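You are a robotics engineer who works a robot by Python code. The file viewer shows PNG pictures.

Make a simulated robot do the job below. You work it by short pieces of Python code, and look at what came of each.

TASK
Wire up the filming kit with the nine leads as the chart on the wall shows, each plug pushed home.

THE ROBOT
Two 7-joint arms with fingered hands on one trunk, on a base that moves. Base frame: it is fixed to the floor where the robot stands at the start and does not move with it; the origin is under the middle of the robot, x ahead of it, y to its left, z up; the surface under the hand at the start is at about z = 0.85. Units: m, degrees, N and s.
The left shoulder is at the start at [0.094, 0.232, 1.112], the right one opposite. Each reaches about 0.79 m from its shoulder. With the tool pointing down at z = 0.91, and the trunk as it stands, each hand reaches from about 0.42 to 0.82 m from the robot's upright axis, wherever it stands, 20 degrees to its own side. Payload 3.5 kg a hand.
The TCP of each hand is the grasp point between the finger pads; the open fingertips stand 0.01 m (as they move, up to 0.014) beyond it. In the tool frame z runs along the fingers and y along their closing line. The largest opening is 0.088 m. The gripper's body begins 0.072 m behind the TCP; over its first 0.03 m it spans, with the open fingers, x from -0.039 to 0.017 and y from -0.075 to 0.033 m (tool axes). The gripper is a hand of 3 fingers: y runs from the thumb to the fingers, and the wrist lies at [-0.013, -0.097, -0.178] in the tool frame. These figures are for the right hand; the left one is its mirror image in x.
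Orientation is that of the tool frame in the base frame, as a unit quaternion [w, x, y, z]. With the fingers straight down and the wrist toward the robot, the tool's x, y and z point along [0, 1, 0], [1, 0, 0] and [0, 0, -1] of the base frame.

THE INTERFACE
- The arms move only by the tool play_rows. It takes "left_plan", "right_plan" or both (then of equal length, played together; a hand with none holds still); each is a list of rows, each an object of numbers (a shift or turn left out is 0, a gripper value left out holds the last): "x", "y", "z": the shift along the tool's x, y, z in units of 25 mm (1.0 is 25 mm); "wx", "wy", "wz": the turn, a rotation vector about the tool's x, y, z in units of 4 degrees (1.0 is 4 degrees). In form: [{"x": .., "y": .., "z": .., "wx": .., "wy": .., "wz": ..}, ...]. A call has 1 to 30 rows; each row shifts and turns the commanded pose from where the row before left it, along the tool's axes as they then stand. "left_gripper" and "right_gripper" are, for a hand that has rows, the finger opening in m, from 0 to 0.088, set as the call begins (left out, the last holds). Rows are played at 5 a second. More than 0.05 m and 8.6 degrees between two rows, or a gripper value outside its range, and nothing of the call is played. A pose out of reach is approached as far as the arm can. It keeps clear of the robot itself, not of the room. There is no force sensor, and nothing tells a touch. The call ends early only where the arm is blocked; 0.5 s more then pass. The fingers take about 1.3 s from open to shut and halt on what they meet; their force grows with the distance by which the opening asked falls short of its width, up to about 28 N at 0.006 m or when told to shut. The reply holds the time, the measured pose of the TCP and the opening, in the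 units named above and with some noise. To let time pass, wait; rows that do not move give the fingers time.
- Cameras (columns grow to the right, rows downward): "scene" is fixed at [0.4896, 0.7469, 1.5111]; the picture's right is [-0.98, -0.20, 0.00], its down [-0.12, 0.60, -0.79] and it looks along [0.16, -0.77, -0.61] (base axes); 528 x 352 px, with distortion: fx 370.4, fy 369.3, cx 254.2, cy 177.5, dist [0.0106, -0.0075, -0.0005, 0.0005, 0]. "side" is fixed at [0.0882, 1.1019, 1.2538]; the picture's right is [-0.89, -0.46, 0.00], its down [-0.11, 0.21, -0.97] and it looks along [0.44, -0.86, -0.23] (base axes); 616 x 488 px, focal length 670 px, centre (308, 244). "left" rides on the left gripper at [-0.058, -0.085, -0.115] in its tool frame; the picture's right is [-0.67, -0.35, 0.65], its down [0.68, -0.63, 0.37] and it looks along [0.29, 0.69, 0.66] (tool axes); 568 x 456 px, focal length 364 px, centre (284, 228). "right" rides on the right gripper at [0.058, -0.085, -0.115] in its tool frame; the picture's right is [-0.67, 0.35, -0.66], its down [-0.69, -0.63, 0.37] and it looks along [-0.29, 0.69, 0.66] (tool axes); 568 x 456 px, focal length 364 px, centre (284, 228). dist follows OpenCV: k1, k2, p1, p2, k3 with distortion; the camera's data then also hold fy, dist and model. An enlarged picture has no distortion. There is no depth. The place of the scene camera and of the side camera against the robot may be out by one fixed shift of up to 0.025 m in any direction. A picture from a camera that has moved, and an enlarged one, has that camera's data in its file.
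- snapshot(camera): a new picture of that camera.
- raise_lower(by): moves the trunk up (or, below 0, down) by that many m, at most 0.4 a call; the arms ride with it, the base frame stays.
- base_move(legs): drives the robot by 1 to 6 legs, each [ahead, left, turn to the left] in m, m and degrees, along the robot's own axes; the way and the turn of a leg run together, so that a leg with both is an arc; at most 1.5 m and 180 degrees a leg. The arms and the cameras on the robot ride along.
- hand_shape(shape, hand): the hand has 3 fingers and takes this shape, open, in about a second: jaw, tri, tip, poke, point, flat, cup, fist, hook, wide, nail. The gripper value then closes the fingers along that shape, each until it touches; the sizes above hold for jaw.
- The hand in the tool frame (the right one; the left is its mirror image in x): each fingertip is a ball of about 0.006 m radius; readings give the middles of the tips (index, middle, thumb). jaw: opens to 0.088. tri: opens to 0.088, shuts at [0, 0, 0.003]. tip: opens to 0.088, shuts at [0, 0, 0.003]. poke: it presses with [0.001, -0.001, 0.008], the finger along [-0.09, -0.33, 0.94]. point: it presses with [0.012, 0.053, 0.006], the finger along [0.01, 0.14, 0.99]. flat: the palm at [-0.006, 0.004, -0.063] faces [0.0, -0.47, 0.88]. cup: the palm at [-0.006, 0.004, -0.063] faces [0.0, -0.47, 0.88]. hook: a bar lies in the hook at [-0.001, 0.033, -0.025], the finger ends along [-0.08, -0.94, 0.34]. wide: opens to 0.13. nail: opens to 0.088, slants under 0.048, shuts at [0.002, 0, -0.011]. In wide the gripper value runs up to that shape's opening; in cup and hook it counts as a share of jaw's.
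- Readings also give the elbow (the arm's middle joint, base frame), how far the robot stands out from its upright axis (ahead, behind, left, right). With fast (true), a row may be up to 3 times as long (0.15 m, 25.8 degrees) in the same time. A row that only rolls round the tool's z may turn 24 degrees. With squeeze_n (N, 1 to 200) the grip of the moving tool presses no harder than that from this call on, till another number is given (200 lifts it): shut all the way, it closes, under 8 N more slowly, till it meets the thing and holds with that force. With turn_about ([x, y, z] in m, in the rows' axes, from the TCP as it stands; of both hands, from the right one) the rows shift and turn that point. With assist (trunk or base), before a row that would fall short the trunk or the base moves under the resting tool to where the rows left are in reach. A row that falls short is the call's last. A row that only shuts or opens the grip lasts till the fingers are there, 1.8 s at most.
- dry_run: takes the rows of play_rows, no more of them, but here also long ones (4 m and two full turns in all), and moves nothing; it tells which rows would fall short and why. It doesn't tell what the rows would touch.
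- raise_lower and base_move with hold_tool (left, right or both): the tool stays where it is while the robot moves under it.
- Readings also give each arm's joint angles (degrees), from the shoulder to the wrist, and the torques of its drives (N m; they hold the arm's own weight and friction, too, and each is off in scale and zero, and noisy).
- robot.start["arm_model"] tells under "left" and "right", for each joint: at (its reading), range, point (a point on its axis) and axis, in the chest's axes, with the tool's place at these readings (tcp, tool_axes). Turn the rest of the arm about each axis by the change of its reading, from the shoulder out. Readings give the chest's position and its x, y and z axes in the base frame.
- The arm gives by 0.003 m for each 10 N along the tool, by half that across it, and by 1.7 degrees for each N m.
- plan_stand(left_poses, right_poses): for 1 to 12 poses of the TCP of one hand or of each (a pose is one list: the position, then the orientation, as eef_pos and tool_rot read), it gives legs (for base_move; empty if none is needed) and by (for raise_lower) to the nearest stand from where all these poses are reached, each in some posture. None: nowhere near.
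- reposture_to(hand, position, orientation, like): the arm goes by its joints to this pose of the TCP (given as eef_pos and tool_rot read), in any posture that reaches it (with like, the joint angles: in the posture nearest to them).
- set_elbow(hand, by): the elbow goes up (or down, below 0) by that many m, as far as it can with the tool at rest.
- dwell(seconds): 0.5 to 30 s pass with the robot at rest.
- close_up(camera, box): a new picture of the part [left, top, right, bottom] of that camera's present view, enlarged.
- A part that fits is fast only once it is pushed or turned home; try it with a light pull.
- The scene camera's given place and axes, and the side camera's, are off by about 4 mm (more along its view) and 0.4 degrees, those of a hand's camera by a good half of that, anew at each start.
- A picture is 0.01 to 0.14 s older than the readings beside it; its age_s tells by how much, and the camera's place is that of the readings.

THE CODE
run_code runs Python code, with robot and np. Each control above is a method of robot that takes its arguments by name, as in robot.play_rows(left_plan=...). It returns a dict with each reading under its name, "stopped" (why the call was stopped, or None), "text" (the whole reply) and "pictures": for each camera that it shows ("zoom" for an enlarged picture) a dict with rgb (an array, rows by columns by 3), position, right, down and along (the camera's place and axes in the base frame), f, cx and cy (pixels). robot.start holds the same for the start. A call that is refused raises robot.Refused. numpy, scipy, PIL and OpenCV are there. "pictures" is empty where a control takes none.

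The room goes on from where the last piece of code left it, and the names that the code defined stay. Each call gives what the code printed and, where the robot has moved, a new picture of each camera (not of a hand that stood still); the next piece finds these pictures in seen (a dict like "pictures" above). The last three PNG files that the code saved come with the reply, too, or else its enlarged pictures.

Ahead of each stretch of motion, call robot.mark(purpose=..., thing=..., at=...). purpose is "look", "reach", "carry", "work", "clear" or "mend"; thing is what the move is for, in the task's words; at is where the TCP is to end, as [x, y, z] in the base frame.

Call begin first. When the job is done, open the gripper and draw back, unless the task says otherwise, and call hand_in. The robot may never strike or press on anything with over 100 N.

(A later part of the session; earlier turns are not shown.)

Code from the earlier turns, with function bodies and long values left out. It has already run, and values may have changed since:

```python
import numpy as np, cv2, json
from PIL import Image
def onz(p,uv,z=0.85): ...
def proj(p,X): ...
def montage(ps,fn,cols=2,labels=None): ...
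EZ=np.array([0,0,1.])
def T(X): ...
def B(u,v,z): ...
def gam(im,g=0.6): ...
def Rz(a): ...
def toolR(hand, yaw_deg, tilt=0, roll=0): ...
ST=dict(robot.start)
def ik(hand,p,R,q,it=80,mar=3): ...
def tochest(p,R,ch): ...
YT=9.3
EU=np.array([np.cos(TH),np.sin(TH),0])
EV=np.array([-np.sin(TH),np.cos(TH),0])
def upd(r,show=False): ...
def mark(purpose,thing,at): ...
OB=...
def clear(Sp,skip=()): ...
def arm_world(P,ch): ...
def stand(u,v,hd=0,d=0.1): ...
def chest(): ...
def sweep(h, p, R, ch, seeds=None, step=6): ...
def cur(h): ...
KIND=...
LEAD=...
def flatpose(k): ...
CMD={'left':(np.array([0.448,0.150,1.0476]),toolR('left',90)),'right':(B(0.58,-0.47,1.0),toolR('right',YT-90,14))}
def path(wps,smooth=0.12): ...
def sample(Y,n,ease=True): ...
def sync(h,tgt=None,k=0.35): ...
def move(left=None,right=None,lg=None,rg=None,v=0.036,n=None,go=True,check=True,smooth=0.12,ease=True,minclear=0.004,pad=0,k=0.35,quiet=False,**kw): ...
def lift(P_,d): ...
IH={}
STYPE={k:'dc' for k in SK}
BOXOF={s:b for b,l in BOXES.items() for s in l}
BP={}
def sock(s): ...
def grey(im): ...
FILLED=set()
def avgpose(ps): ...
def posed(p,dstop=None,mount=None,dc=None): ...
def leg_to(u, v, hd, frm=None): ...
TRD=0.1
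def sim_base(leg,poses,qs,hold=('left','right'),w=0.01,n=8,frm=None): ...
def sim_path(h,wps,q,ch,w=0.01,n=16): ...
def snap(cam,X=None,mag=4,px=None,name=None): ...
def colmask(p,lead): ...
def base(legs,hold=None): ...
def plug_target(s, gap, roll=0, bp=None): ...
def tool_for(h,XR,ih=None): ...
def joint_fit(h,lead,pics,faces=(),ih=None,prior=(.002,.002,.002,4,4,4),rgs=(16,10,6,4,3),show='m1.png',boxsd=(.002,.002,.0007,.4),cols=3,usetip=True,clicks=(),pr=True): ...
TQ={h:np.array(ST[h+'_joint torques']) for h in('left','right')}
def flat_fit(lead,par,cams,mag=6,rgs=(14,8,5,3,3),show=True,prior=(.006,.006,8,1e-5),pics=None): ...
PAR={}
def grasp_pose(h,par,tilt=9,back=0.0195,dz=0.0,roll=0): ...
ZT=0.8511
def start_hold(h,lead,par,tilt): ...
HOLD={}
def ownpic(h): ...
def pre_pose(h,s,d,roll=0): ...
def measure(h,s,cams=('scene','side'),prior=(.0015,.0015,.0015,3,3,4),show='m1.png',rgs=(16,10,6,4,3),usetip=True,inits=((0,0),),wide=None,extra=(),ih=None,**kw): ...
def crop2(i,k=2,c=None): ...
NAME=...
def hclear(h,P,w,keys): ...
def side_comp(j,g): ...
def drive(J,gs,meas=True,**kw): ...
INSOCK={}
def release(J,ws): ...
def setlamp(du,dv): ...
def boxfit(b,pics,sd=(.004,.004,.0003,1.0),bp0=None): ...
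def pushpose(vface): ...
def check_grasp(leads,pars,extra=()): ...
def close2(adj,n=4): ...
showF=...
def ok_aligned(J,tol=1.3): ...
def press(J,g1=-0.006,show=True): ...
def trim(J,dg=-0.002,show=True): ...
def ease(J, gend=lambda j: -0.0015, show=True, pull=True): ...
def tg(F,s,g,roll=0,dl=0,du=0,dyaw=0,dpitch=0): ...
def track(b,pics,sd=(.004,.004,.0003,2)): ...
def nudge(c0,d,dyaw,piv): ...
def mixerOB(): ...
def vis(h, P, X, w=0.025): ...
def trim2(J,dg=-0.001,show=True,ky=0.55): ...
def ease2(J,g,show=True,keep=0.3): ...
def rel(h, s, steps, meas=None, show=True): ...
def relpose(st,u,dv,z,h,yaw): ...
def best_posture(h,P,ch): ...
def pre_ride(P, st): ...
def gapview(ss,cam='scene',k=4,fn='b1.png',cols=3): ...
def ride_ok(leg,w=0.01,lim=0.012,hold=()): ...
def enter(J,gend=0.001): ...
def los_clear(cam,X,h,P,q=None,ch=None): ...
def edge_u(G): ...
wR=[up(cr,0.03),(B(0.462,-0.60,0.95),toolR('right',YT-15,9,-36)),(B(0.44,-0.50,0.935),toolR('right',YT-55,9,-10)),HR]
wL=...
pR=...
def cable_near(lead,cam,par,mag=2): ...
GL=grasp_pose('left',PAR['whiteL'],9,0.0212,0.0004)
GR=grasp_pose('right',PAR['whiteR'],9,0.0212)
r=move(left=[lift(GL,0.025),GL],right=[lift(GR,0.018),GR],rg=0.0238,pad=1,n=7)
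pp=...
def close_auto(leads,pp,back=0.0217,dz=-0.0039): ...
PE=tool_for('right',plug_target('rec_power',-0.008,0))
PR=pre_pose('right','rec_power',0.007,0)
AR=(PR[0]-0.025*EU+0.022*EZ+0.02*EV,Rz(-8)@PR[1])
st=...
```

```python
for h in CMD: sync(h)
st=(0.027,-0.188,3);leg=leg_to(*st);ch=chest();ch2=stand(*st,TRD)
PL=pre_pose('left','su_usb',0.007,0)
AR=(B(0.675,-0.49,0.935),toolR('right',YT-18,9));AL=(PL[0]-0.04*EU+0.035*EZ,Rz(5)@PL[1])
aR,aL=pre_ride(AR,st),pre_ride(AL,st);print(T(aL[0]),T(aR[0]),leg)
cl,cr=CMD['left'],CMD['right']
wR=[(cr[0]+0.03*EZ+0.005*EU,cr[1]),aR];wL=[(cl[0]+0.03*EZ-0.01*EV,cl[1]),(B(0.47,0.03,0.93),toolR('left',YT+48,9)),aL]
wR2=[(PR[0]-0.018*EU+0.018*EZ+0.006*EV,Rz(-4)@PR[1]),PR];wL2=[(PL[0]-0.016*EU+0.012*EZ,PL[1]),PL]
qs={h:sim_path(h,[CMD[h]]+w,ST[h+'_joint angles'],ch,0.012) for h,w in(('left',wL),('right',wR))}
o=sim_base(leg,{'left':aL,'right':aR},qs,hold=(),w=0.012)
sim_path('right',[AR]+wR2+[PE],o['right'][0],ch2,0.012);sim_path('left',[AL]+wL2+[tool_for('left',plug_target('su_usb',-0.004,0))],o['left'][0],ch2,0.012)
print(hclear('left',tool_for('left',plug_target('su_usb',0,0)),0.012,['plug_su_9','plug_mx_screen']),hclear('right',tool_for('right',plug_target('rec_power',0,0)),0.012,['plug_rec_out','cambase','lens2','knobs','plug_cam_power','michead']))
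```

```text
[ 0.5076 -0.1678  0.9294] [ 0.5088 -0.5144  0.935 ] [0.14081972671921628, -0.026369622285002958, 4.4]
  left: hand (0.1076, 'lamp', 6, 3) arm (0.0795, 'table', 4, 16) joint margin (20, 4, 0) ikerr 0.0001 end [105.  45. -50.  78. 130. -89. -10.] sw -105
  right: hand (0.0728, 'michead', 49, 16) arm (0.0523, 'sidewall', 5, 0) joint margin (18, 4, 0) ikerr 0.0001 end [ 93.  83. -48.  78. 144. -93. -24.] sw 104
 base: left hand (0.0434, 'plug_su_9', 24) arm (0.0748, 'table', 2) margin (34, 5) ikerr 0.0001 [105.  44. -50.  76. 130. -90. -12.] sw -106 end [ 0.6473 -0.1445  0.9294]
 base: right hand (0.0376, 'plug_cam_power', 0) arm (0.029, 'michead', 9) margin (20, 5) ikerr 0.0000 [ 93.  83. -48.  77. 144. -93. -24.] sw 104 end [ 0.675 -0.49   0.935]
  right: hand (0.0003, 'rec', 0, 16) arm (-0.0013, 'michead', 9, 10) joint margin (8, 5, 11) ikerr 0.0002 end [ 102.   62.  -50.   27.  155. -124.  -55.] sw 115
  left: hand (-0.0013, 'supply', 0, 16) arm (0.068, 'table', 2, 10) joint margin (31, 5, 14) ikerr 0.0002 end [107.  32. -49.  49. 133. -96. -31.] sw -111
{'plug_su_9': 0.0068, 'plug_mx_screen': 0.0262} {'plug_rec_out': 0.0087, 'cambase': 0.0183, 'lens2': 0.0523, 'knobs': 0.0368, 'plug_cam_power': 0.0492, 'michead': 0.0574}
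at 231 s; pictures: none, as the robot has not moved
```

```python
micref=snap('scene',B(0.562,-0.703,1.1),6)
mark('carry','white lead to RECORDER POWER and SUPPLY USB',PR[0])
r=move(left=wL,right=wR,smooth=0.08)
if r and ride_ok(leg_to(*st),0.012):
    base([leg_to(*st)])
    r=move(left=wL2,right=wR2,pad=1,n=7,minclear=0.003,go=False)
```

```text
left: hand (0.1077, 'lamp', 6, 3) arm (0.0793, 'table', 4, 18) joint margin (20, 4, 0) ikerr 0.0002 end [105.  45. -50.  78. 130. -89. -10.] sw -105
right: hand (0.0728, 'michead', 49, 18) arm (0.0523, 'sidewall', 5, 0) joint margin (18, 4, 0) ikerr 0.0001 end [ 92.  83. -48.  78. 144. -93. -24.] sw 104
18 rows; ['every row is in reach']
left at [ 0.5051 -0.1693  0.9293] err mm [-2.6 -1.5 -0.1] deg 0.36 w 0.0109 q [104.6, 45.2, -49.5, 79.7, 129.9, -89.4, -9.2] elbow [0.3345 0.1491 0.9938]
right at [ 0.5097 -0.5139  0.9355] err mm [1.  0.5 0.5] deg 0.22 w 0.0094 q [91.2, 83.3, -45.9, 79.1, 143.6, -93.6, -23.2] elbow [ 0.1867 -0.6496  1.023 ]
 base: left hand (0.0442, 'plug_su_9', 24) arm (0.0745, 'table', 2) margin (34, 5) ikerr 0.0000 [105.  44. -50.  76. 130. -90. -11.] sw -106 end [ 0.6464 -0.1451  0.9294]
 base: right hand (0.0375, 'plug_cam_power', 0) arm (0.029, 'michead', 9) margin (21, 5) ikerr 0.0002 [ 92.  82. -46.  77. 143. -94. -23.] sw 105 end [ 0.6753 -0.4898  0.9352]

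stand [ 0.0316 -0.1831  2.6   ] stands out [0.66, 0.258, 0.399, 0.546]
left: hand (0.0077, 'plug_su_9', 26, 7) arm (0.0651, 'table', 5, 7) joint margin (33, 5, 3) ikerr 0.0001 end [103.  38. -49.  64. 131. -93. -24.] sw -109
right: hand (0.0092, 'plug_rec_out', 26, 7) arm (-0.0029, 'michead', 9, 5) joint margin (8, 5, 6) ikerr 0.0001 end [  93.   71.  -46.   49.  156. -117.  -50.] sw 112
7 rows; ['every row is in reach']
at 238 s; pictures: scene, right, left, side, 1177_zoom.png
```

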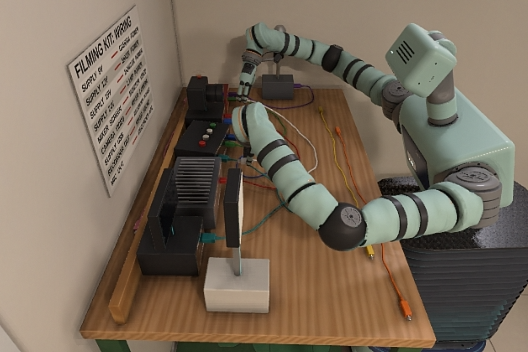

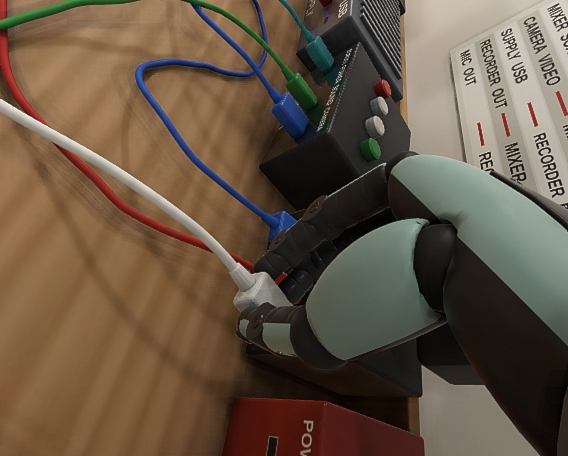

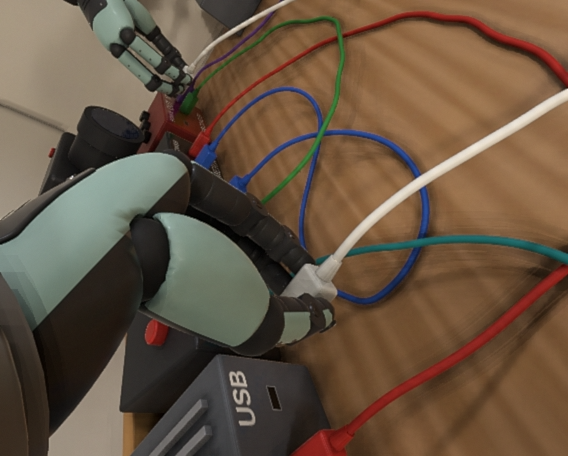

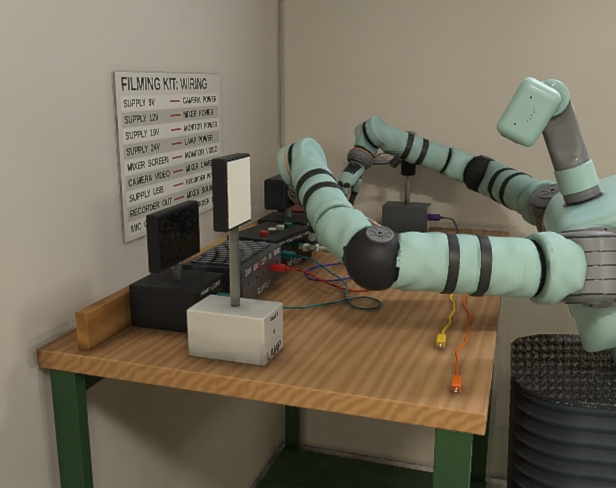

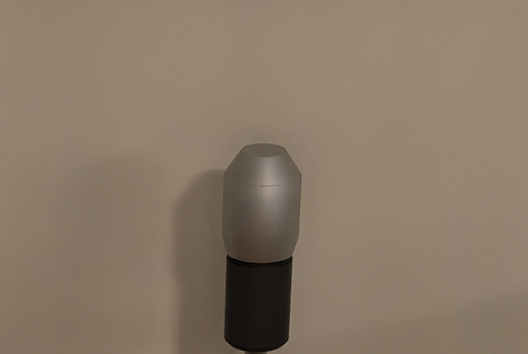

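```python
OB['michead']=(0.538,0.586,-0.729,-0.680,1.045,1.122);OB['micbody']=(0.541,0.583,-0.725,-0.683,0.995,1.05)
ch=chest();e0=T(np.array(ST['right_elbow']));print(e0)
o=sweep('right',*CMD['right'],ch,seeds=[ST['right_joint angles']],step=3)
for tgt in(115,122,130):
    s,q,P=min(o,key=lambda a:abs(a[0]-tgt));el=T(ch[1]@P[3]+ch[0]);print(round(s),q.round(0),el.round(3),'dz',round(el[2]-e0[2],3));sim_path('right',[CMD['right']]+wR2+[PE],q,ch,0.012)
```

```text
[ 0.3645 -0.6515  1.0218]
116 [  83.   77.  -30.   78.  139. -103.  -17.] [ 0.381 -0.646  0.99 ] dz -0.032
  right: hand (0.0003, 'rec', 0, 16) arm (-0.0017, 'michead', 10, 11) joint margin (15, 5, 10) ikerr 0.0002 end [  97.   61.  -33.   32.  145. -128.  -49.] sw 129
121 [  81.   74.  -24.   77.  137. -108.  -14.] [ 0.386 -0.641  0.978] dz -0.044
  right: hand (0.0003, 'rec', 0, 16) arm (-0.0003, 'michead', 10, 11) joint margin (17, 5, 10) ikerr 0.0002 end [  96.   59.  -27.   32.  142. -131.  -47.] sw 134
129 [  78.   70.  -15.   77.  135. -115.  -10.] [ 0.395 -0.632  0.959] dz -0.063
  right: hand (0.0003, 'rec', 0, 16) arm (0.0027, 'michead', 10, 11) joint margin (20, 5, 10) ikerr 0.0002 end [  95.   57.  -18.   32.  136. -135.  -44.] sw 143
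at 238 s; pictures: none, as the robot has not moved
```

```python
upd(robot.set_elbow(hand='right',by=-0.06));print(T(np.array(ST['right_elbow'])),ST['right_joint angles'],(T(cur('right')[0]-CMD['right'][0])*1000).round(1));sync('right',CMD['right'],0.7)
r=move(left=wL2,right=wR2,pad=1,n=7,minclear=0.0)
def micmoved():
    a=grey(snap('scene',B(0.562,-0.703,1.1),6)['rgb']).astype(np.float32);b=grey(micref['rgb']).astype(np.float32)
    t=b[138:185,215:312];m=cv2.matchTemplate(a[118:205,195:332],t,cv2.TM_CCOEFF_NORMED);j,i=np.unravel_index(m.argmax(),m.shape);return i-20,j-20,round(float(m.max()),2)
if r:
    print('mic',micmoved())
    for h in CMD: TQ[h]=np.array(ST[h+'_joint torques'])
    FR=measure('right','rec_power',cams=('scene','side','left'),extra=('cam',),prior=(.0015,.0015,.0015,3,3,3),show=None,inits=((0,0),(3,0),(-3,0),(0,3),(0,-3)));showF(FR)
    FL=measure('left','su_usb',cams=('scene','side','right'),extra=('mx',),prior=(.0015,.0015,.0015,3,3,3),show=None,inits=((0,0),(3,0),(-3,0),(0,3),(0,-3)));showF(FL,'b2.png')
```

```text
[ 0.3887 -0.64    0.968 ] [78.8, 71.9, -18.0, 78.0, 136.2, -112.3, -10.8] [ 1.4 -0.1 -0.3]
left: hand (0.0077, 'plug_su_9', 26, 7) arm (0.0645, 'table', 5, 7) joint margin (33, 5, 3) ikerr 0.0001 end [103.  38. -49.  64. 131. -93. -24.] sw -109
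right: hand (0.0093, 'plug_rec_out', 26, 7) arm (0.0011, 'michead', 10, 5) joint margin (19, 5, 5) ikerr 0.0001 end [  85.   64.  -19.   49.  145. -131.  -38.] sw 134
7 rows; ['every row is in reach']
NOT PLAYED
at 239 s; pictures: scene, side
```

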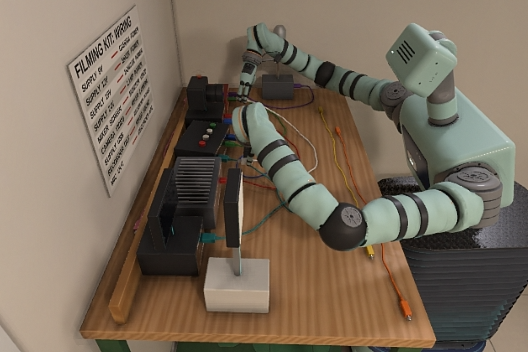

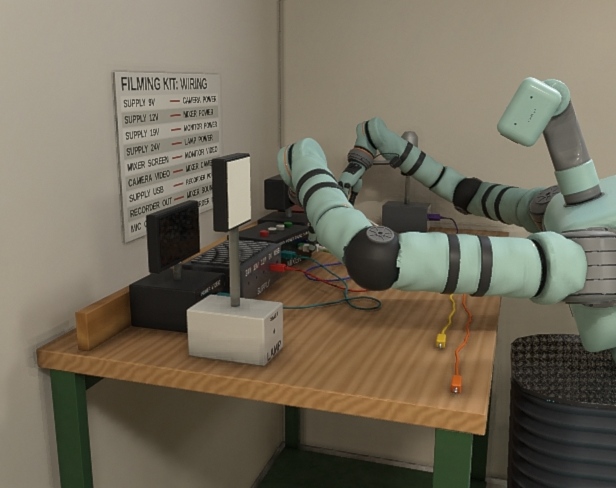

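```python
def arm_spheres(P):
    out=[]
    for s in np.linspace(0.15,1,6): out.append(list(P[1]*(1-s)+P[3]*s)+[0.062])
    for s,r_ in zip(np.linspace(0.15,0.9,7),(0.052,0.046,0.042,0.041,0.041,0.041,0.043)): out.append(list(P[3]*(1-s)+P[5]*s)+[r_])
    return np.array(out)
p=snap('side',B(0.55,-0.64,1.04),5);q=posed(p);im=gam(p['rgb']).copy()
for s_ in arm_world(ik('right',*tochest(*cur('right'),chest()),np.array(ST['right_joint angles']),mar=1)[2],chest())[5:]:
    u=proj(q,s_[:3]);cv2.circle(im,(int(u[0]),int(u[1])),int(s_[3]*q['f']/((s_[:3]-q['position'])@q['along'])),(255,0,255),1)
Image.fromarray(im).save('b2.png')
move(left=wL2,right=wR2,pad=1,n=7,minclear=0.0,go=False)
```

```text
left: hand (0.0077, 'plug_su_9', 26, 7) arm (0.0645, 'table', 5, 7) joint margin (33, 5, 3) ikerr 0.0001 end [103.  38. -49.  64. 131. -93. -24.] sw -109
right: hand (0.0093, 'plug_rec_out', 26, 7) arm (0.0083, 'michead', 10, 5) joint margin (19, 5, 5) ikerr 0.0001 end [  85.   64.  -19.   49.  145. -131.  -38.] sw 134
7 rows; ['every row is in reach']
at 239 s; pictures: scene, side, b2.png
```

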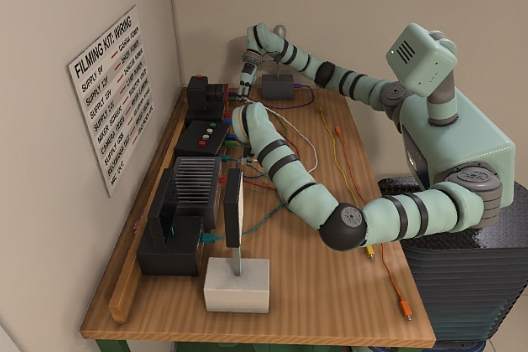

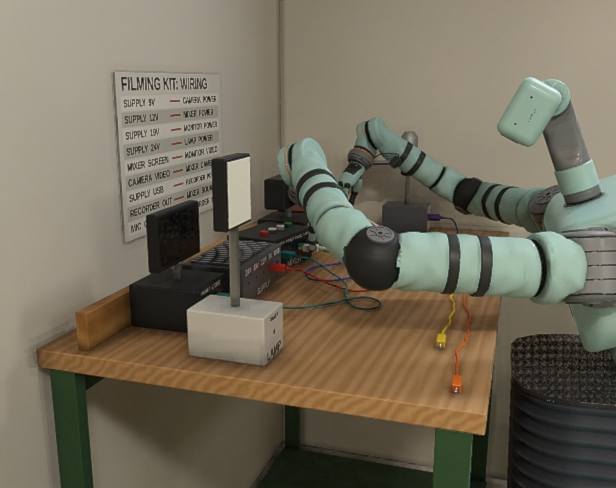

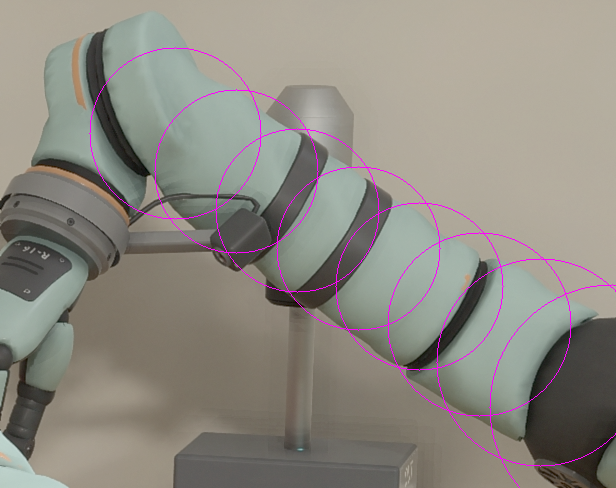

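```python
import inspect, time, os
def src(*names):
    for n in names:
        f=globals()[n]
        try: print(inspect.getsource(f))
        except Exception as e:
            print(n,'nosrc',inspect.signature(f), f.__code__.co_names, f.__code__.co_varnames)
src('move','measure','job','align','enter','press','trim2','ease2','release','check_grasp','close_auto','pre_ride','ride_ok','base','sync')
```

```text
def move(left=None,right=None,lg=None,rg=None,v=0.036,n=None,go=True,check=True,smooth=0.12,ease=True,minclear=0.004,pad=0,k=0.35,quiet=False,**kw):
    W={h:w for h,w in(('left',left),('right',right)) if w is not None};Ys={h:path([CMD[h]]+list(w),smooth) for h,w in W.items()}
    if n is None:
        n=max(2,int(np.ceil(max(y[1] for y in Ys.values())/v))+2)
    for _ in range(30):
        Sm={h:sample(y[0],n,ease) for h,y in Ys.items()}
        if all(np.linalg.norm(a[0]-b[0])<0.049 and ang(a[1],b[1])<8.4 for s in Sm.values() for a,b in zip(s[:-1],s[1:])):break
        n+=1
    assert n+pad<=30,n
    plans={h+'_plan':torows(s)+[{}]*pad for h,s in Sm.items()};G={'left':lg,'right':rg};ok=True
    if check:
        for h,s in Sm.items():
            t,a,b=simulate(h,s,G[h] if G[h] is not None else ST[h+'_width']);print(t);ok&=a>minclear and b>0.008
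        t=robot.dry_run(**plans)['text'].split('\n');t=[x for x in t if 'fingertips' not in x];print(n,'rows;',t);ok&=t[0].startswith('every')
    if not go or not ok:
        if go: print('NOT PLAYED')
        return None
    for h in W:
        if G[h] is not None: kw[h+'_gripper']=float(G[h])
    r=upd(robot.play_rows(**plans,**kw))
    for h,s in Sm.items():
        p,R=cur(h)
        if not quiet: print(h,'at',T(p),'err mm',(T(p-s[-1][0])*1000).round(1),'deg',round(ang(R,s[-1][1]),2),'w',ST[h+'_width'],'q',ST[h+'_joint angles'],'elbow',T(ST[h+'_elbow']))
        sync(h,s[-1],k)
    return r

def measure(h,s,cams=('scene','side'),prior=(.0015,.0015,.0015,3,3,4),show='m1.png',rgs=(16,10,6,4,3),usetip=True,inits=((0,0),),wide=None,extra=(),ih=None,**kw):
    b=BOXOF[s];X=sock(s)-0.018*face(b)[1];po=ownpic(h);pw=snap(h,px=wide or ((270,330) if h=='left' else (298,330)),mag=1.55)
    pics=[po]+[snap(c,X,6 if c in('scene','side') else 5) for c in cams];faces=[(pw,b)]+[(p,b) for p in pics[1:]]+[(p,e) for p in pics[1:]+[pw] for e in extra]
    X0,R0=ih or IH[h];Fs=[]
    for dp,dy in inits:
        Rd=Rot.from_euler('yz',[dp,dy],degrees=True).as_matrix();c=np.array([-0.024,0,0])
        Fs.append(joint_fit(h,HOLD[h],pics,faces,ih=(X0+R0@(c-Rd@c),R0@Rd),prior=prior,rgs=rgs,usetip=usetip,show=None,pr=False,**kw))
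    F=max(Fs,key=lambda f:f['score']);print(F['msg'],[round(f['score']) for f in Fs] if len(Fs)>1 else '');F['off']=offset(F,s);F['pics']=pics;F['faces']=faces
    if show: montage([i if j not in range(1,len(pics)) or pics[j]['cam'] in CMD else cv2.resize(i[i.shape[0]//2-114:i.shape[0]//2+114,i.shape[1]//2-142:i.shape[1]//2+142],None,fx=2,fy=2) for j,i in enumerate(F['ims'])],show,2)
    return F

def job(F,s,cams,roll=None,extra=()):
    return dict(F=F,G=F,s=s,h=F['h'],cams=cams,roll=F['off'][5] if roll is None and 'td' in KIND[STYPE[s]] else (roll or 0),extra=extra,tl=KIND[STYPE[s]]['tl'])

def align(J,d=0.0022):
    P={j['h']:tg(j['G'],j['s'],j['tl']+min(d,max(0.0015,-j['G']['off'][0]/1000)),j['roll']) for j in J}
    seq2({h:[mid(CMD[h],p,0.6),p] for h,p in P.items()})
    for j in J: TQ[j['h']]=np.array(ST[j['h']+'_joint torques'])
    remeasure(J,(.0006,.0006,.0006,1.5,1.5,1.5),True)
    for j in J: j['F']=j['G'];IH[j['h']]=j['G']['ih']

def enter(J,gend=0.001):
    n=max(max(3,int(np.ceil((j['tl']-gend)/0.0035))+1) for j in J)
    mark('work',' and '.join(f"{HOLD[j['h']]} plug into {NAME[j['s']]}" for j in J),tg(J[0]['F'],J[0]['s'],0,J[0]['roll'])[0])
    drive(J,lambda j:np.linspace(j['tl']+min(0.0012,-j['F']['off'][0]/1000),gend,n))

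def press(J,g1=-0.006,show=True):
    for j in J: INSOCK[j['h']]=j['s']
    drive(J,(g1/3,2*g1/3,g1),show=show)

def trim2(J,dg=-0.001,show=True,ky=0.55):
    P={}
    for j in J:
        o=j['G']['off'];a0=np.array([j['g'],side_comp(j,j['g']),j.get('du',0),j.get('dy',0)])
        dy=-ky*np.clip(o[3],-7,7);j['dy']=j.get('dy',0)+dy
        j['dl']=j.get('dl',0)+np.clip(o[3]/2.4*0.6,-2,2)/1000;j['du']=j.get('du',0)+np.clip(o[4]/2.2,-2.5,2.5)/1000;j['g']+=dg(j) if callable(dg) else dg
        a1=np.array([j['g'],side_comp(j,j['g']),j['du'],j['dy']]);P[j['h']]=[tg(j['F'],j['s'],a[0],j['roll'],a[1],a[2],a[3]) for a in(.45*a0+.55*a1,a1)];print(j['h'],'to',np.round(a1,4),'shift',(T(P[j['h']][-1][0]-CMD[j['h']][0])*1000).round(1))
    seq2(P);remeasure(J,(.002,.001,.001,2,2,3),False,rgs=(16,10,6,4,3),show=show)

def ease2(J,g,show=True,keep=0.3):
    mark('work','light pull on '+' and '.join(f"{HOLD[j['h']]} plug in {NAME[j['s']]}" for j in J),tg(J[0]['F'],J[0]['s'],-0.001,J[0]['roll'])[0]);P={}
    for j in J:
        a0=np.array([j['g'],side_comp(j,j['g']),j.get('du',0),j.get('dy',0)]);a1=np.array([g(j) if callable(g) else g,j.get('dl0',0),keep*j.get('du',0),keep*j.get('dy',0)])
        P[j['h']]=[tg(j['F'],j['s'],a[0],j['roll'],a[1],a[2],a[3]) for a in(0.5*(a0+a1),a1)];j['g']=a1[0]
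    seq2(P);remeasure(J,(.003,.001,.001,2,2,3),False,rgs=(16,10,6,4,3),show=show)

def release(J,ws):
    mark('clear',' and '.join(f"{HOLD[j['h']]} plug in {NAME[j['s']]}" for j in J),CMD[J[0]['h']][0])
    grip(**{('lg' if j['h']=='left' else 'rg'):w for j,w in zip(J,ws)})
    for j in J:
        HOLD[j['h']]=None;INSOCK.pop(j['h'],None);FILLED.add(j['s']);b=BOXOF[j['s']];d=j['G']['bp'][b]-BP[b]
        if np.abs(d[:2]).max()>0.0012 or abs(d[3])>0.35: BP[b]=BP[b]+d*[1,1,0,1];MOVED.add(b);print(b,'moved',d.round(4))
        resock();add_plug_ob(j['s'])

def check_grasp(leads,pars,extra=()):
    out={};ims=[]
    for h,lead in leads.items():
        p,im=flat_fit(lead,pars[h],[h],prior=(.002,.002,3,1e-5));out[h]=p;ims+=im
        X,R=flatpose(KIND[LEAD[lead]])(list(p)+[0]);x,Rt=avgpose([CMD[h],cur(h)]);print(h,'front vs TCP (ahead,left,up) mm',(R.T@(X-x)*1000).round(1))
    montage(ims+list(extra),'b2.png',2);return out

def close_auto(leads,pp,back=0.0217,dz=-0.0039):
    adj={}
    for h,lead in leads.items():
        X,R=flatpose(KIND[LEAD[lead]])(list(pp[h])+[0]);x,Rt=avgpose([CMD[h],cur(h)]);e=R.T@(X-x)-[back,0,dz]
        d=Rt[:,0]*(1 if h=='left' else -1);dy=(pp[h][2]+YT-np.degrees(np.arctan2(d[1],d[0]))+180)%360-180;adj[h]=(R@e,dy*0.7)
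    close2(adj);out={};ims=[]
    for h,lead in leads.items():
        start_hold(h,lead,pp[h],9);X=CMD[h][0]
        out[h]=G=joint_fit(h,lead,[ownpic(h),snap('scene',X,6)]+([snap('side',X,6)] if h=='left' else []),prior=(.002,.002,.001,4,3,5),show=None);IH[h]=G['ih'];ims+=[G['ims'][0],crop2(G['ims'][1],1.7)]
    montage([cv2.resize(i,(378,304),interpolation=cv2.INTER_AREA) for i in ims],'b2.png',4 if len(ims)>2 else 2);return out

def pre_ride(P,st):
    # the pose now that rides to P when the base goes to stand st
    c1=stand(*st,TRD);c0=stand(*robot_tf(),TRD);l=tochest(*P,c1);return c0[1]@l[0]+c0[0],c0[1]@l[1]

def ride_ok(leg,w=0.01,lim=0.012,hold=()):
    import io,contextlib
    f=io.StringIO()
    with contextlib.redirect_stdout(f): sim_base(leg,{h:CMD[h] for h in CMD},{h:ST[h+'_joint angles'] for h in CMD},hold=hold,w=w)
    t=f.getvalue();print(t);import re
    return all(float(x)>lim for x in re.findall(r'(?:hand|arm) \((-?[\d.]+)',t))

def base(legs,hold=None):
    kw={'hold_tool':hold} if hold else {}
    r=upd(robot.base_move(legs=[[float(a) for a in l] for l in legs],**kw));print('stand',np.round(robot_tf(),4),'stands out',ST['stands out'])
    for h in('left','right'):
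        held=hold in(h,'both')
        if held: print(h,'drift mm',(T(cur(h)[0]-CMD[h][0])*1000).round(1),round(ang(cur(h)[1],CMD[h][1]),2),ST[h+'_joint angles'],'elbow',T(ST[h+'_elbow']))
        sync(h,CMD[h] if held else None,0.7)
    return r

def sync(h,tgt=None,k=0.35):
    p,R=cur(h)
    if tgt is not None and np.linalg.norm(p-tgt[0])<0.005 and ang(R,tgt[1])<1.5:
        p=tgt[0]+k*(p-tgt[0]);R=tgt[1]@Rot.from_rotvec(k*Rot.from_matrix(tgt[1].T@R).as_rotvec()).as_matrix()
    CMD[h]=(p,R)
at 239 s; pictures: none, as the robot has not moved
```

```python
print(KIND,LEAD,STYPE,BOXOF,NAME,sep='\n')
for k,v in OB.items(): print(k,v)
print(BP); print(PAR); print(HOLD, INSOCK, FILLED)
for h in CMD: print(h,T(CMD[h][0]),ST[h+'_joint angles'],T(ST[h+'_elbow']))
print([T(w[0]).round(4) for w in wL2],[T(w[0]).round(4) for w in wR2],T(PL[0]),T(PR[0]))
for s in BOXOF: print(s,T(sock(s)).round(4))
```

```text
{'hdmi': {'L': 0.03, 'W': 0.02, 'H': 0.012, 'tl': 0.009, 'tw': 0.014, 'th': 0.0045, 'r': 0.002, 'rl': 0.01, 'r0': 0.004, 'r1': 0.0028}, 'usb': {'L': 0.03, 'W': 0.016, 'H': 0.012, 'tl': 0.0095, 'tw': 0.012, 'th': 0.0045, 'r': 0.002, 'rl': 0.01, 'r0': 0.004, 'r1': 0.0028}, 'dc': {'L': 0.03, 'W': 0.0125, 'H': 0.0125, 'tl': 0.0095, 'td': 0.0055, 'r': 0.002, 'rl': 0.01, 'r0': 0.004, 'r1': 0.0028}, 'j6': {'L': 0.03, 'W': 0.015, 'H': 0.015, 'tl': 0.0295, 'td': 0.00635, 'r': 0.0026, 'rl': 0.01, 'r0': 0.004, 'r1': 0.0028}, 'j3': {'L': 0.03, 'W': 0.0125, 'H': 0.0125, 'tl': 0.014, 'td': 0.0035, 'r': 0.002, 'rl': 0.01, 'r0': 0.004, 'r1': 0.0028}}
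{'blue': 'hdmi', 'teal': 'hdmi', 'white': 'usb', 'red': 'dc', 'yellow': 'dc', 'orange': 'dc', 'pink': 'dc', 'purple': 'j6', 'green': 'j3'}
{'mx_screen': 'hdmi', 'mx_power': 'dc', 'mx_sound': 'j3', 'mx_cam': 'hdmi', 'cam_video': 'hdmi', 'cam_power': 'dc', 'su_usb': 'usb', 'su_9': 'dc', 'su_12': 'dc', 'su_19': 'dc', 'su_24': 'dc', 'mon_video': 'hdmi', 'mon_power': 'dc', 'lamp': 'dc', 'rec_mic': 'j6', 'mic': 'j6', 'rec_power': 'usb', 'rec_out': 'j3'}
{'mon_power': 'mon', 'mon_video': 'mon', 'su_24': 'su', 'su_19': 'su', 'su_12': 'su', 'su_9': 'su', 'su_usb': 'su', 'mx_screen': 'mx', 'mx_power': 'mx', 'mx_sound': 'mx', 'mx_cam': 'mx', 'cam_video': 'cam', 'cam_power': 'cam', 'rec_power': 'rec', 'rec_out': 'rec', 'rec_mic': 'rec', 'lamp': 'lamp', 'mic': 'mic'}
{'mx_screen': 'MIXER SCREEN', 'mx_power': 'MIXER POWER', 'mx_sound': 'MIXER SOUND', 'mx_cam': 'MIXER CAMERA', 'cam_video': 'CAMERA VIDEO', 'cam_power': 'CAMERA POWER', 'su_usb': 'SUPPLY USB', 'su_9': 'SUPPLY 9V', 'su_12': 'SUPPLY 12V', 'su_19': 'SUPPLY 19V', 'su_24': 'SUPPLY 24V', 'mon_video': 'MONITOR VIDEO', 'mon_power': 'MONITOR POWER', 'lamp': 'LAMP POWER', 'rec_mic': 'RECORDER MIC', 'mic': 'MIC OUT', 'rec_power': 'RECORDER POWER', 'rec_out': 'RECORDER OUT'}
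table (0.293, 0.95, -0.78, 0.293, 0.8, 0.852)
wall (0.953, 2, -2, 2, 0, 3)
chart (0.947, 1, -0.37, 0.045, 0.955, 1.26)
sidewall (-2, 2, -2, -0.79, 0, 3)
rail (0.865, 0.889, -0.76, 0.28, 0.85, 0.911)
mon (0.7395, 0.86, 0.063, 0.168, 0.85, 0.924)
screen (0.793, 0.816, 0.04, 0.19, 0.95, 1.045)
supply (0.7205, 0.842, -0.167, 0.031, 0.85, 0.927)
mixerA (np.float64(0.7344834142441089), np.float64(0.8664686922236084), np.float64(-0.23690000000000003), np.float64(-0.1819), 0.85, 0.924)
mixerB (np.float64(0.7243165857558912), np.float64(0.8564834142441089), np.float64(-0.29290000000000005), np.float64(-0.23690000000000003), 0.85, 0.924)
mixerC (np.float64(0.7143313077763916), np.float64(0.8463165857558912), np.float64(-0.36968606104618085), np.float64(-0.29290000000000005), 0.85, 0.924)
buttons (0.76, 0.785, -0.32, -0.2, 0.92, 0.937)
cambase (0.7447, 0.865, -0.494, -0.385, 0.85, 0.924)
cambody (0.79, 0.85, -0.492, -0.388, 0.95, 1.028)
lens (0.742, 0.79, -0.467, -0.411, 0.9735, 0.9975)
rec (0.7455, 0.866, -0.647, -0.52, 0.85, 0.922)
knobs (0.77, 0.8, -0.64, -0.53, 0.92, 0.938)
lamp (0.592, 0.713, 0.178, 0.253, 0.85, 0.924)
pole (0.645, 0.661, 0.207, 0.223, 0.92, 1.05)
panel (0.64, 0.664, 0.173, 0.258, 1.043, 1.144)
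mic (0.501, 0.621, -0.741, -0.67, 0.85, 0.924)
michead (0.538, 0.586, -0.729, -0.68, 1.045, 1.122)
lens2 (0.742, 0.79, -0.461, -0.417, 0.9645, 1.0065)
lens3 (0.742, 0.79, -0.451, -0.427, 0.957, 1.014)
plug_rec_mic (np.float64(0.7059355548393522), np.float64(0.7459355548393523), np.float64(-0.6289008674574011), np.float64(-0.6139008674574012), np.float64(0.8833781865802648), np.float64(0.8973781865802648))
plug_cam_video (np.float64(0.7033590156453762), np.float64(0.7433590156453762), np.float64(-0.4288354982163135), np.float64(-0.4088354982163135), np.float64(0.8839815113654563), np.float64(0.8979815113654563))
plug_mx_cam (np.float64(0.67921806195257), np.float64(0.71921806195257), np.float64(-0.33098322509983086), np.float64(-0.31098322509983084), np.float64(0.884), np.float64(0.898))
plug_cam_power (np.float64(0.7040326439456612), np.float64(0.7440326439456613), np.float64(-0.46314953698340244), np.float64(-0.4506495369834025), np.float64(0.8839815113654563), np.float64(0.8979815113654563))
plug_su_9 (np.float64(0.68296955715996), np.float64(0.72296955715996), np.float64(-0.11258360600450268), np.float64(-0.10008360600450267), np.float64(0.8839815113654563), np.float64(0.8979815113654563))
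plug_mx_screen (np.float64(0.6995819380474301), np.float64(0.7395819380474301), np.float64(-0.2188167749001692), np.float64(-0.1988167749001692), np.float64(0.884), np.float64(0.898))
plug_mon_video (np.float64(0.6996680549723333), np.float64(0.7396680549723333), np.float64(0.08816452752988971), np.float64(0.1081645275298897), np.float64(0.8839815113654563), np.float64(0.8979815113654563))
micpole (0.553, 0.571, -0.712, -0.694, 0.92, 1.06)
plug_mx_sound (np.float64(0.6859756804395171), np.float64(0.7259756804395171), np.float64(-0.291327862363611), np.float64(-0.27882786236361107), np.float64(0.884), np.float64(0.898))
plug_rec_out (np.float64(0.7050125978785875), np.float64(0.7450125978785875), np.float64(-0.5898912753595171), np.float64(-0.5773912753595172), np.float64(0.8839815113654563), np.float64(0.8979815113654563))
micbody (0.541, 0.583, -0.725, -0.683, 0.995, 1.05)
{'mon': array([0.7395, 0.1172, 0.891 , 0.412 ]), 'su': array([ 0.7221, -0.0683,  0.891 ,  1.2588]), 'mx': array([  0.7293,  -0.2664,   0.891 , -10.1317]), 'cam': array([ 0.7439, -0.4379,  0.891 ,  0.4   ]), 'rec': array([ 0.745 , -0.5836,  0.891 ,  0.9934]), 'lamp': array([ 0.5924,  0.215 ,  0.891 , -0.0142]), 'mic': array([ 0.5025, -0.7046,  0.891 ,  0.    ])}
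{'blueR': array([  0.7039,  -0.6088, -88.1543]), 'blueL': array([ 0.6811,  0.0865, 91.8189]), 'whiteR': array([  0.4331,  -0.4815, -75.7192]), 'yelR': array([  0.387,  -0.61 , -92.   ]), 'greenR': array([  0.5097,  -0.6147, -78.    ]), 'redL': array([ 0.6076,  0.079 , 90.    ]), 'redR': array([  0.6062,  -0.6176, -90.    ]), 'tealL': array([ 0.542 ,  0.2465, 89.6   ]), 'tealR': array([  0.5383,  -0.4502, -86.3   ]), 'greenL': array([ 0.4827, -0.0439, 87.8   ]), 'whiteL': array([ 0.4386,  0.2108, 89.5   ])}
{'left': 'white', 'right': 'white'} {} {'mic', 'cam_power', 'rec_mic', 'mx_cam', 'su_9', 'rec_out', 'mon_video', 'mx_sound', 'cam_video', 'mx_screen'}
left [ 0.6467 -0.1467  0.9309] [104.5, 45.3, -49.5, 79.9, 129.8, -89.4, -9.2] [0.452  0.1552 1.0004]
right [ 0.6774 -0.4929  0.9363] [78.8, 71.9, -18.0, 78.0, 136.2, -112.3, -10.8] [ 0.3887 -0.64    0.968 ]
[array([ 0.6713, -0.1445,  0.9064]), array([ 0.6873, -0.1445,  0.8944])] [array([ 0.6883, -0.5388,  0.9122]), array([ 0.7063, -0.5448,  0.8942])] [ 0.6873 -0.1445  0.8944] [ 0.7063 -0.5448  0.8942]
mon_power [0.7394 0.1362 0.891 ]
mon_video [0.7397 0.0982 0.891 ]
su_24 [0.7205 0.0076 0.891 ]
su_19 [ 0.7213 -0.0304  0.891 ]
su_12 [ 0.7221 -0.0683  0.891 ]
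su_9 [ 0.723  -0.1063  0.891 ]
su_usb [ 0.7238 -0.1443  0.891 ]
mx_screen [ 0.7393 -0.2103  0.891 ]
mx_power [ 0.7327 -0.2477  0.891 ]
mx_sound [ 0.726  -0.2851  0.891 ]
mx_cam [ 0.7193 -0.3225  0.891 ]
cam_video [ 0.7438 -0.4189  0.891 ]
cam_power [ 0.744  -0.4569  0.891 ]
rec_power [ 0.7444 -0.5456  0.891 ]
rec_out [ 0.745  -0.5836  0.891 ]
rec_mic [ 0.7457 -0.6216  0.891 ]
lamp [0.5924 0.215  0.891 ]
mic [ 0.5025 -0.7046  0.891 ]
at 239 s; pictures: none, as the robot has not moved
```

```python
ims=[robot.snapshot(camera=c)['pictures'][c]['rgb'] for c in ('scene','side','left','right')]
from PIL import Image
Image.fromarray(cv2.resize(ims[0],None,fx=2,fy=2,interpolation=cv2.INTER_CUBIC)).save('ov1.png')
Image.fromarray(cv2.resize(ims[1],None,fx=1.6,fy=1.6,interpolation=cv2.INTER_CUBIC)).save('ov2.png')
montage(ims[2:],'b1.png',2)
```

```text
at 239 s; pictures: ov1.png, ov2.png, b1.png
```

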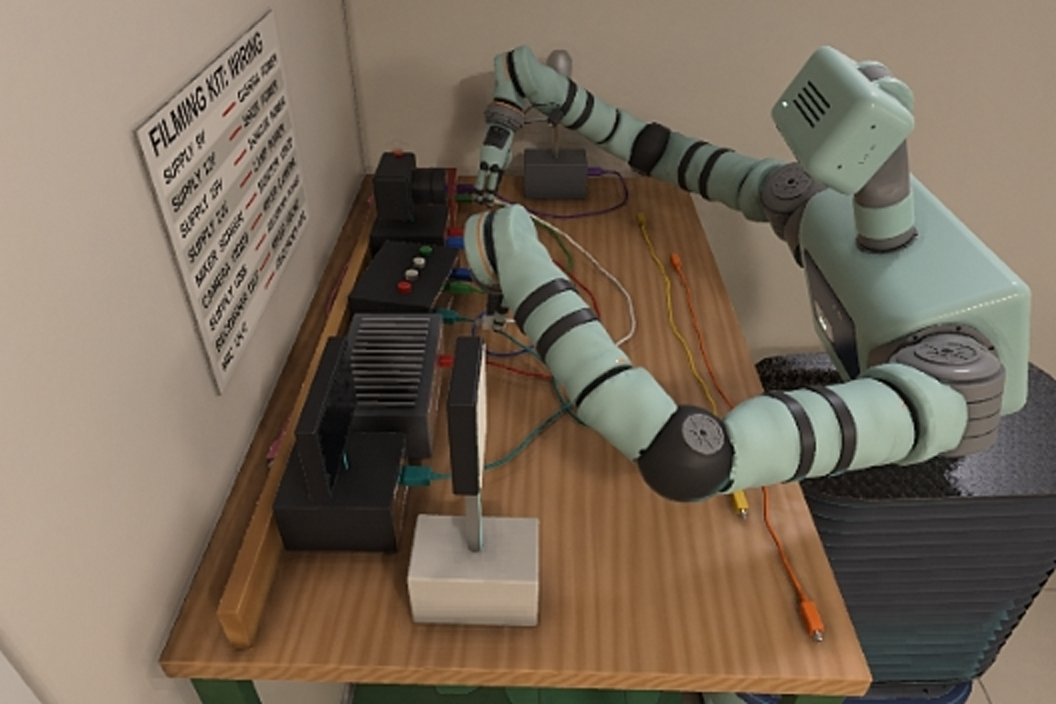

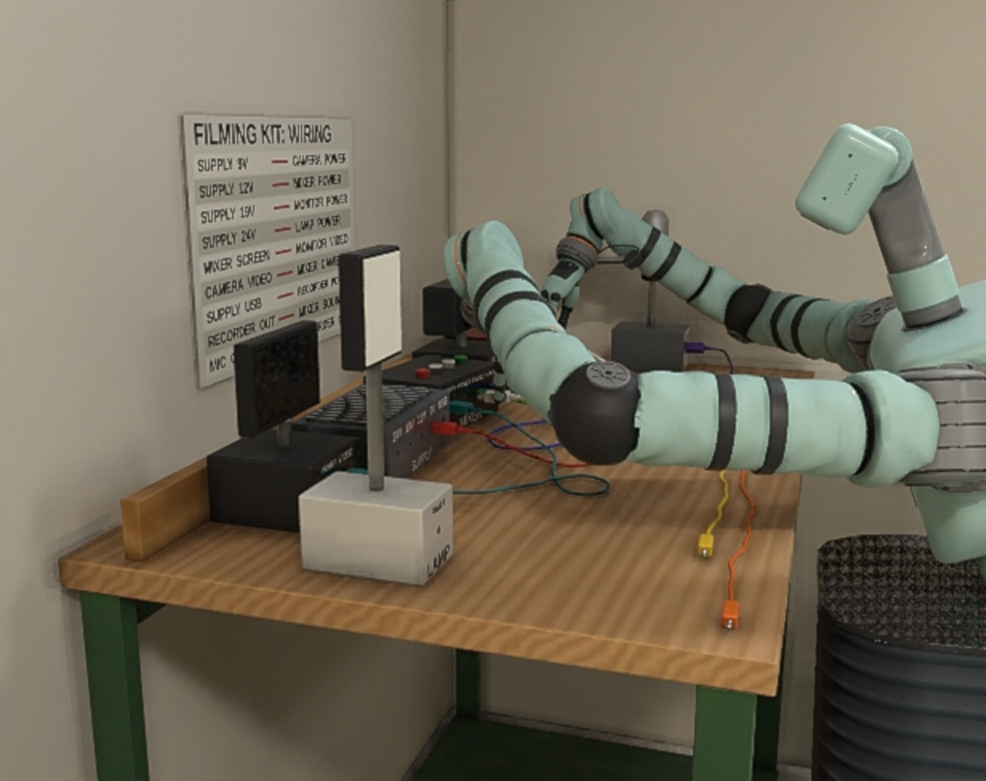

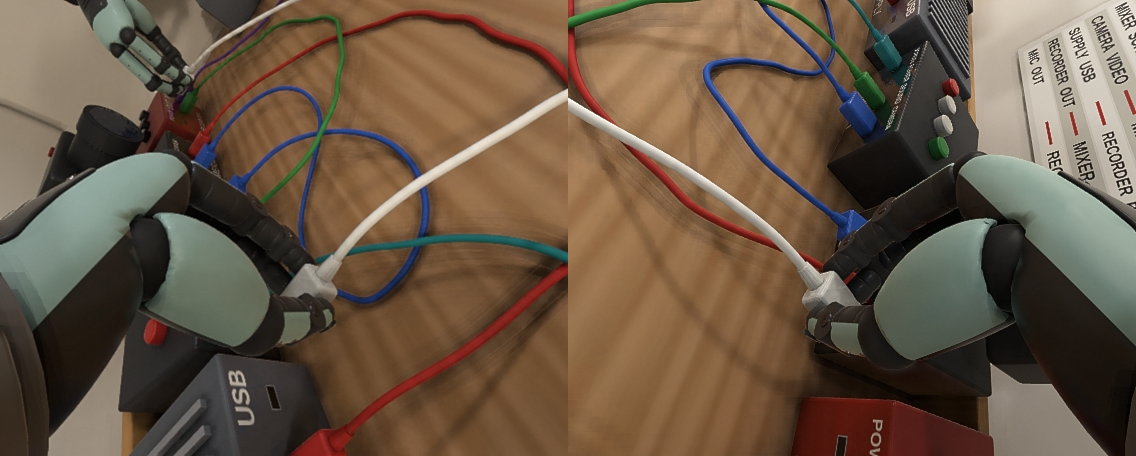

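```python
move(left=wL2,right=wR2,pad=1,n=7,minclear=0.0,go=False)
ch=chest();q=np.array(ST['right_joint angles'])
for p,R in sample(path([CMD['right']]+wR2)[0],7)+[tool_for('right',plug_target('rec_power',-0.007))]:
    q,e,P=ik('right',*tochest(p,R,ch),q,mar=1);A_=arm_world(P,ch)
    print(q.round(0),[ (k,clear(A_,[x for x in OB if x!=k])[0::2]) for k in('michead','micbody','mic','micpole')])
print(np.c_[T(A_[:,:3]),A_[:,3]].round(3))
```

```text
left: hand (0.0077, 'plug_su_9', 26, 7) arm (0.0645, 'table', 5, 7) joint margin (33, 5, 3) ikerr 0.0001 end [103.  38. -49.  64. 131. -93. -24.] sw -109
right: hand (0.0093, 'plug_rec_out', 26, 7) arm (0.0083, 'michead', 10, 5) joint margin (19, 5, 5) ikerr 0.0001 end [  85.   64.  -19.   49.  145. -131.  -38.] sw 134
7 rows; ['every row is in reach']
[  79.   71.  -18.   77.  136. -112.  -11.] [('michead', (0.0343, 9)), ('micbody', (0.038, 9)), ('mic', (0.0523, 6)), ('micpole', (0.0523, 9))]
[  79.   71.  -18.   76.  137. -113.  -13.] [('michead', (0.0317, 9)), ('micbody', (0.0352, 9)), ('mic', (0.051, 6)), ('micpole', (0.0495, 9))]
[  79.   71.  -17.   73.  139. -116.  -17.] [('michead', (0.026, 9)), ('micbody', (0.0292, 9)), ('mic', (0.048, 6)), ('micpole', (0.0428, 10))]
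[  79.   70.  -17.   69.  141. -119.  -22.] [('michead', (0.0199, 9)), ('micbody', (0.0223, 9)), ('mic', (0.0447, 6)), ('micpole', (0.0349, 10))]
[  80.   69.  -17.   65.  143. -122.  -26.] [('michead', (0.0136, 10)), ('micbody', (0.0163, 9)), ('mic', (0.0418, 6)), ('micpole', (0.0276, 10))]
[  81.   68.  -18.   60.  145. -126.  -31.] [('michead', (0.0083, 10)), ('micbody', (0.0113, 10)), ('mic', (0.0389, 6)), ('micpole', (0.0225, 10))]
[  84.   65.  -19.   53.  145. -130.  -35.] [('michead', (0.0091, 10)), ('micbody', (0.0116, 10)), ('mic', (0.0376, 6)), ('micpole', (0.0249, 10))]
[  85.   64.  -19.   49.  145. -131.  -38.] [('michead', (0.0115, 10)), ('micbody', (0.0138, 10)), ('mic', (0.0388, 6)), ('micpole', (0.028, 10))]
[  94.   59.  -21.   34.  139. -134.  -44.] [('michead', (0.0291, 10)), ('micbody', (0.0324, 9)), ('mic', (0.0635, 6)), ('micpole', (0.0447, 9))]
[[ 0.229 -0.436  0.98   0.062]
 [ 0.273 -0.463  0.981  0.062]
 [ 0.316 -0.49   0.982  0.062]
 [ 0.36  -0.518  0.984  0.062]
 [ 0.404 -0.545  0.985  0.062]
 [ 0.447 -0.572  0.986  0.062]
 [ 0.487 -0.583  0.998  0.052]
 [ 0.52  -0.592  1.009  0.046]
 [ 0.553 -0.601  1.019  0.042]
 [ 0.587 -0.61   1.03   0.041]
 [ 0.62  -0.619  1.041  0.041]
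 [ 0.653 -0.628  1.051  0.041]
 [ 0.686 -0.637  1.062  0.043]]
at 239 s; pictures: scene, side
```

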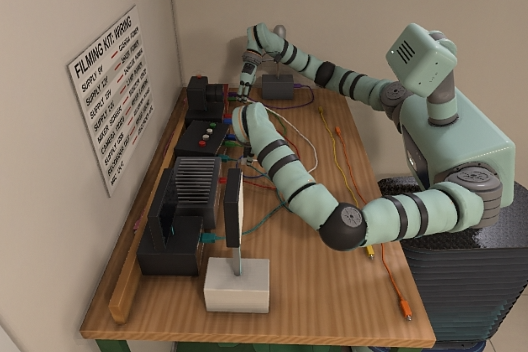

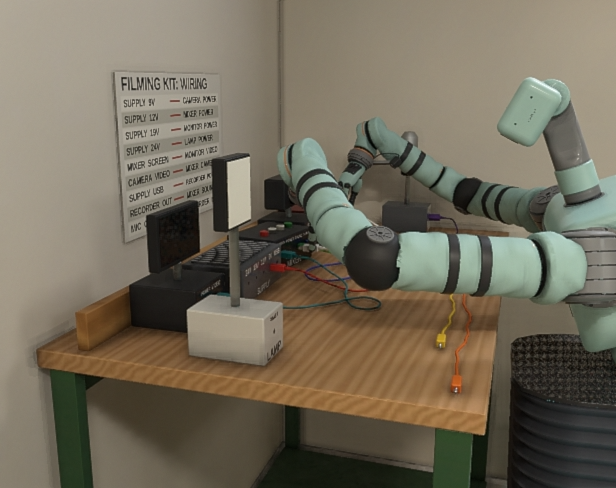

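```python
wR3=[(B(0.691,-0.533,0.916),wR2[0][1]),PR]
mark('carry','white lead plugs to SUPPLY USB and RECORDER POWER',PR[0])
r=move(left=wL2,right=wR3,pad=1,n=7,minclear=0.0)
if r:
    for h in CMD: TQ[h]=np.array(ST[h+'_joint torques'])
    print('mic',micmoved())
    FL=measure('left','su_usb',cams=('scene','side','right'),extra=('mx',),show=None,inits=((0,0),(3,0),(-3,0),(0,4),(0,-4)));showF(FL,'b1.png')
    FR=measure('right','rec_power',cams=('scene','side','left'),extra=('cam',),show=None,inits=((0,0),(3,0),(-3,0),(0,4),(0,-4)));showF(FR,'b2.png')
```

```text
left: hand (0.0077, 'plug_su_9', 26, 7) arm (0.0645, 'table', 5, 7) joint margin (33, 5, 3) ikerr 0.0001 end [103.  38. -49.  64. 131. -93. -24.] sw -109
right: hand (0.0093, 'plug_rec_out', 26, 7) arm (0.0104, 'michead', 10, 6) joint margin (19, 5, 5) ikerr 0.0001 end [  85.   64.  -19.   49.  145. -131.  -38.] sw 134
7 rows; ['every row is in reach']
left at [ 0.6861 -0.145   0.8935] err mm [-1.2 -0.5 -0.9] deg 0.24 w 0.0103 q [102.9, 38.5, -48.6, 65.3, 130.9, -92.9, -22.8] elbow [0.4627 0.1268 0.9798]
right at [ 0.7057 -0.5444  0.8949] err mm [-0.6  0.4  0.7] deg 0.32 w 0.0091 q [85.4, 64.4, -19.7, 50.0, 145.6, -131.5, -36.9] elbow [ 0.4215 -0.6052  0.9685]
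mic (np.int64(0), np.int64(0), 1.0)
left left:32pts med0.29; scene:18pts med0.71; side:24pts med0.55; right:21pts med0.44; left/su:2f rms0.46; scene/su:3f rms0.54; side/su:9f rms0.18; right/su:8f rms0.24; side/mx:1f rms0.07
  in hand: front mm [20.4  0.6 -3.6] roll/pitch-down/yaw [ 0.5 -0.1  2.6] maxprior 1.1 los 1.6 score 68 [68, 68, 68, 67, 68]
  tip vs su_usb: depth -6.05 left -2.29 up -1.84 mm | yaw -2.2 pitch-up -1.5 roll -2.6 | sd [0.18 0.25 0.14 0.71 0.46 0.89]
right right:38pts med0.31; scene:11pts med0.76; side:7pts med0.89; left:18pts med0.55; right/rec:2f rms0.16; scene/rec:1f rms0.58; left/rec:7f rms0.14; scene/cam:2f rms0.35; left/cam:5f rms0.07
  in hand: front mm [21.1 -2.  -3.9] roll/pitch-down/yaw [-1.7  4.4  1.3] maxprior 0.8 los 0.3 score 53 [53, 52, 49, 53, 51]
  tip vs rec_power: depth -7.80 left -0.81 up -1.07 mm | yaw 2.5 pitch-up -2.8 roll -1.2 | sd [0.22 0.24 0.17 0.82 0.73 1.1 ]
at 241 s; pictures: scene, right, left, side, b1.png, b2.png
```

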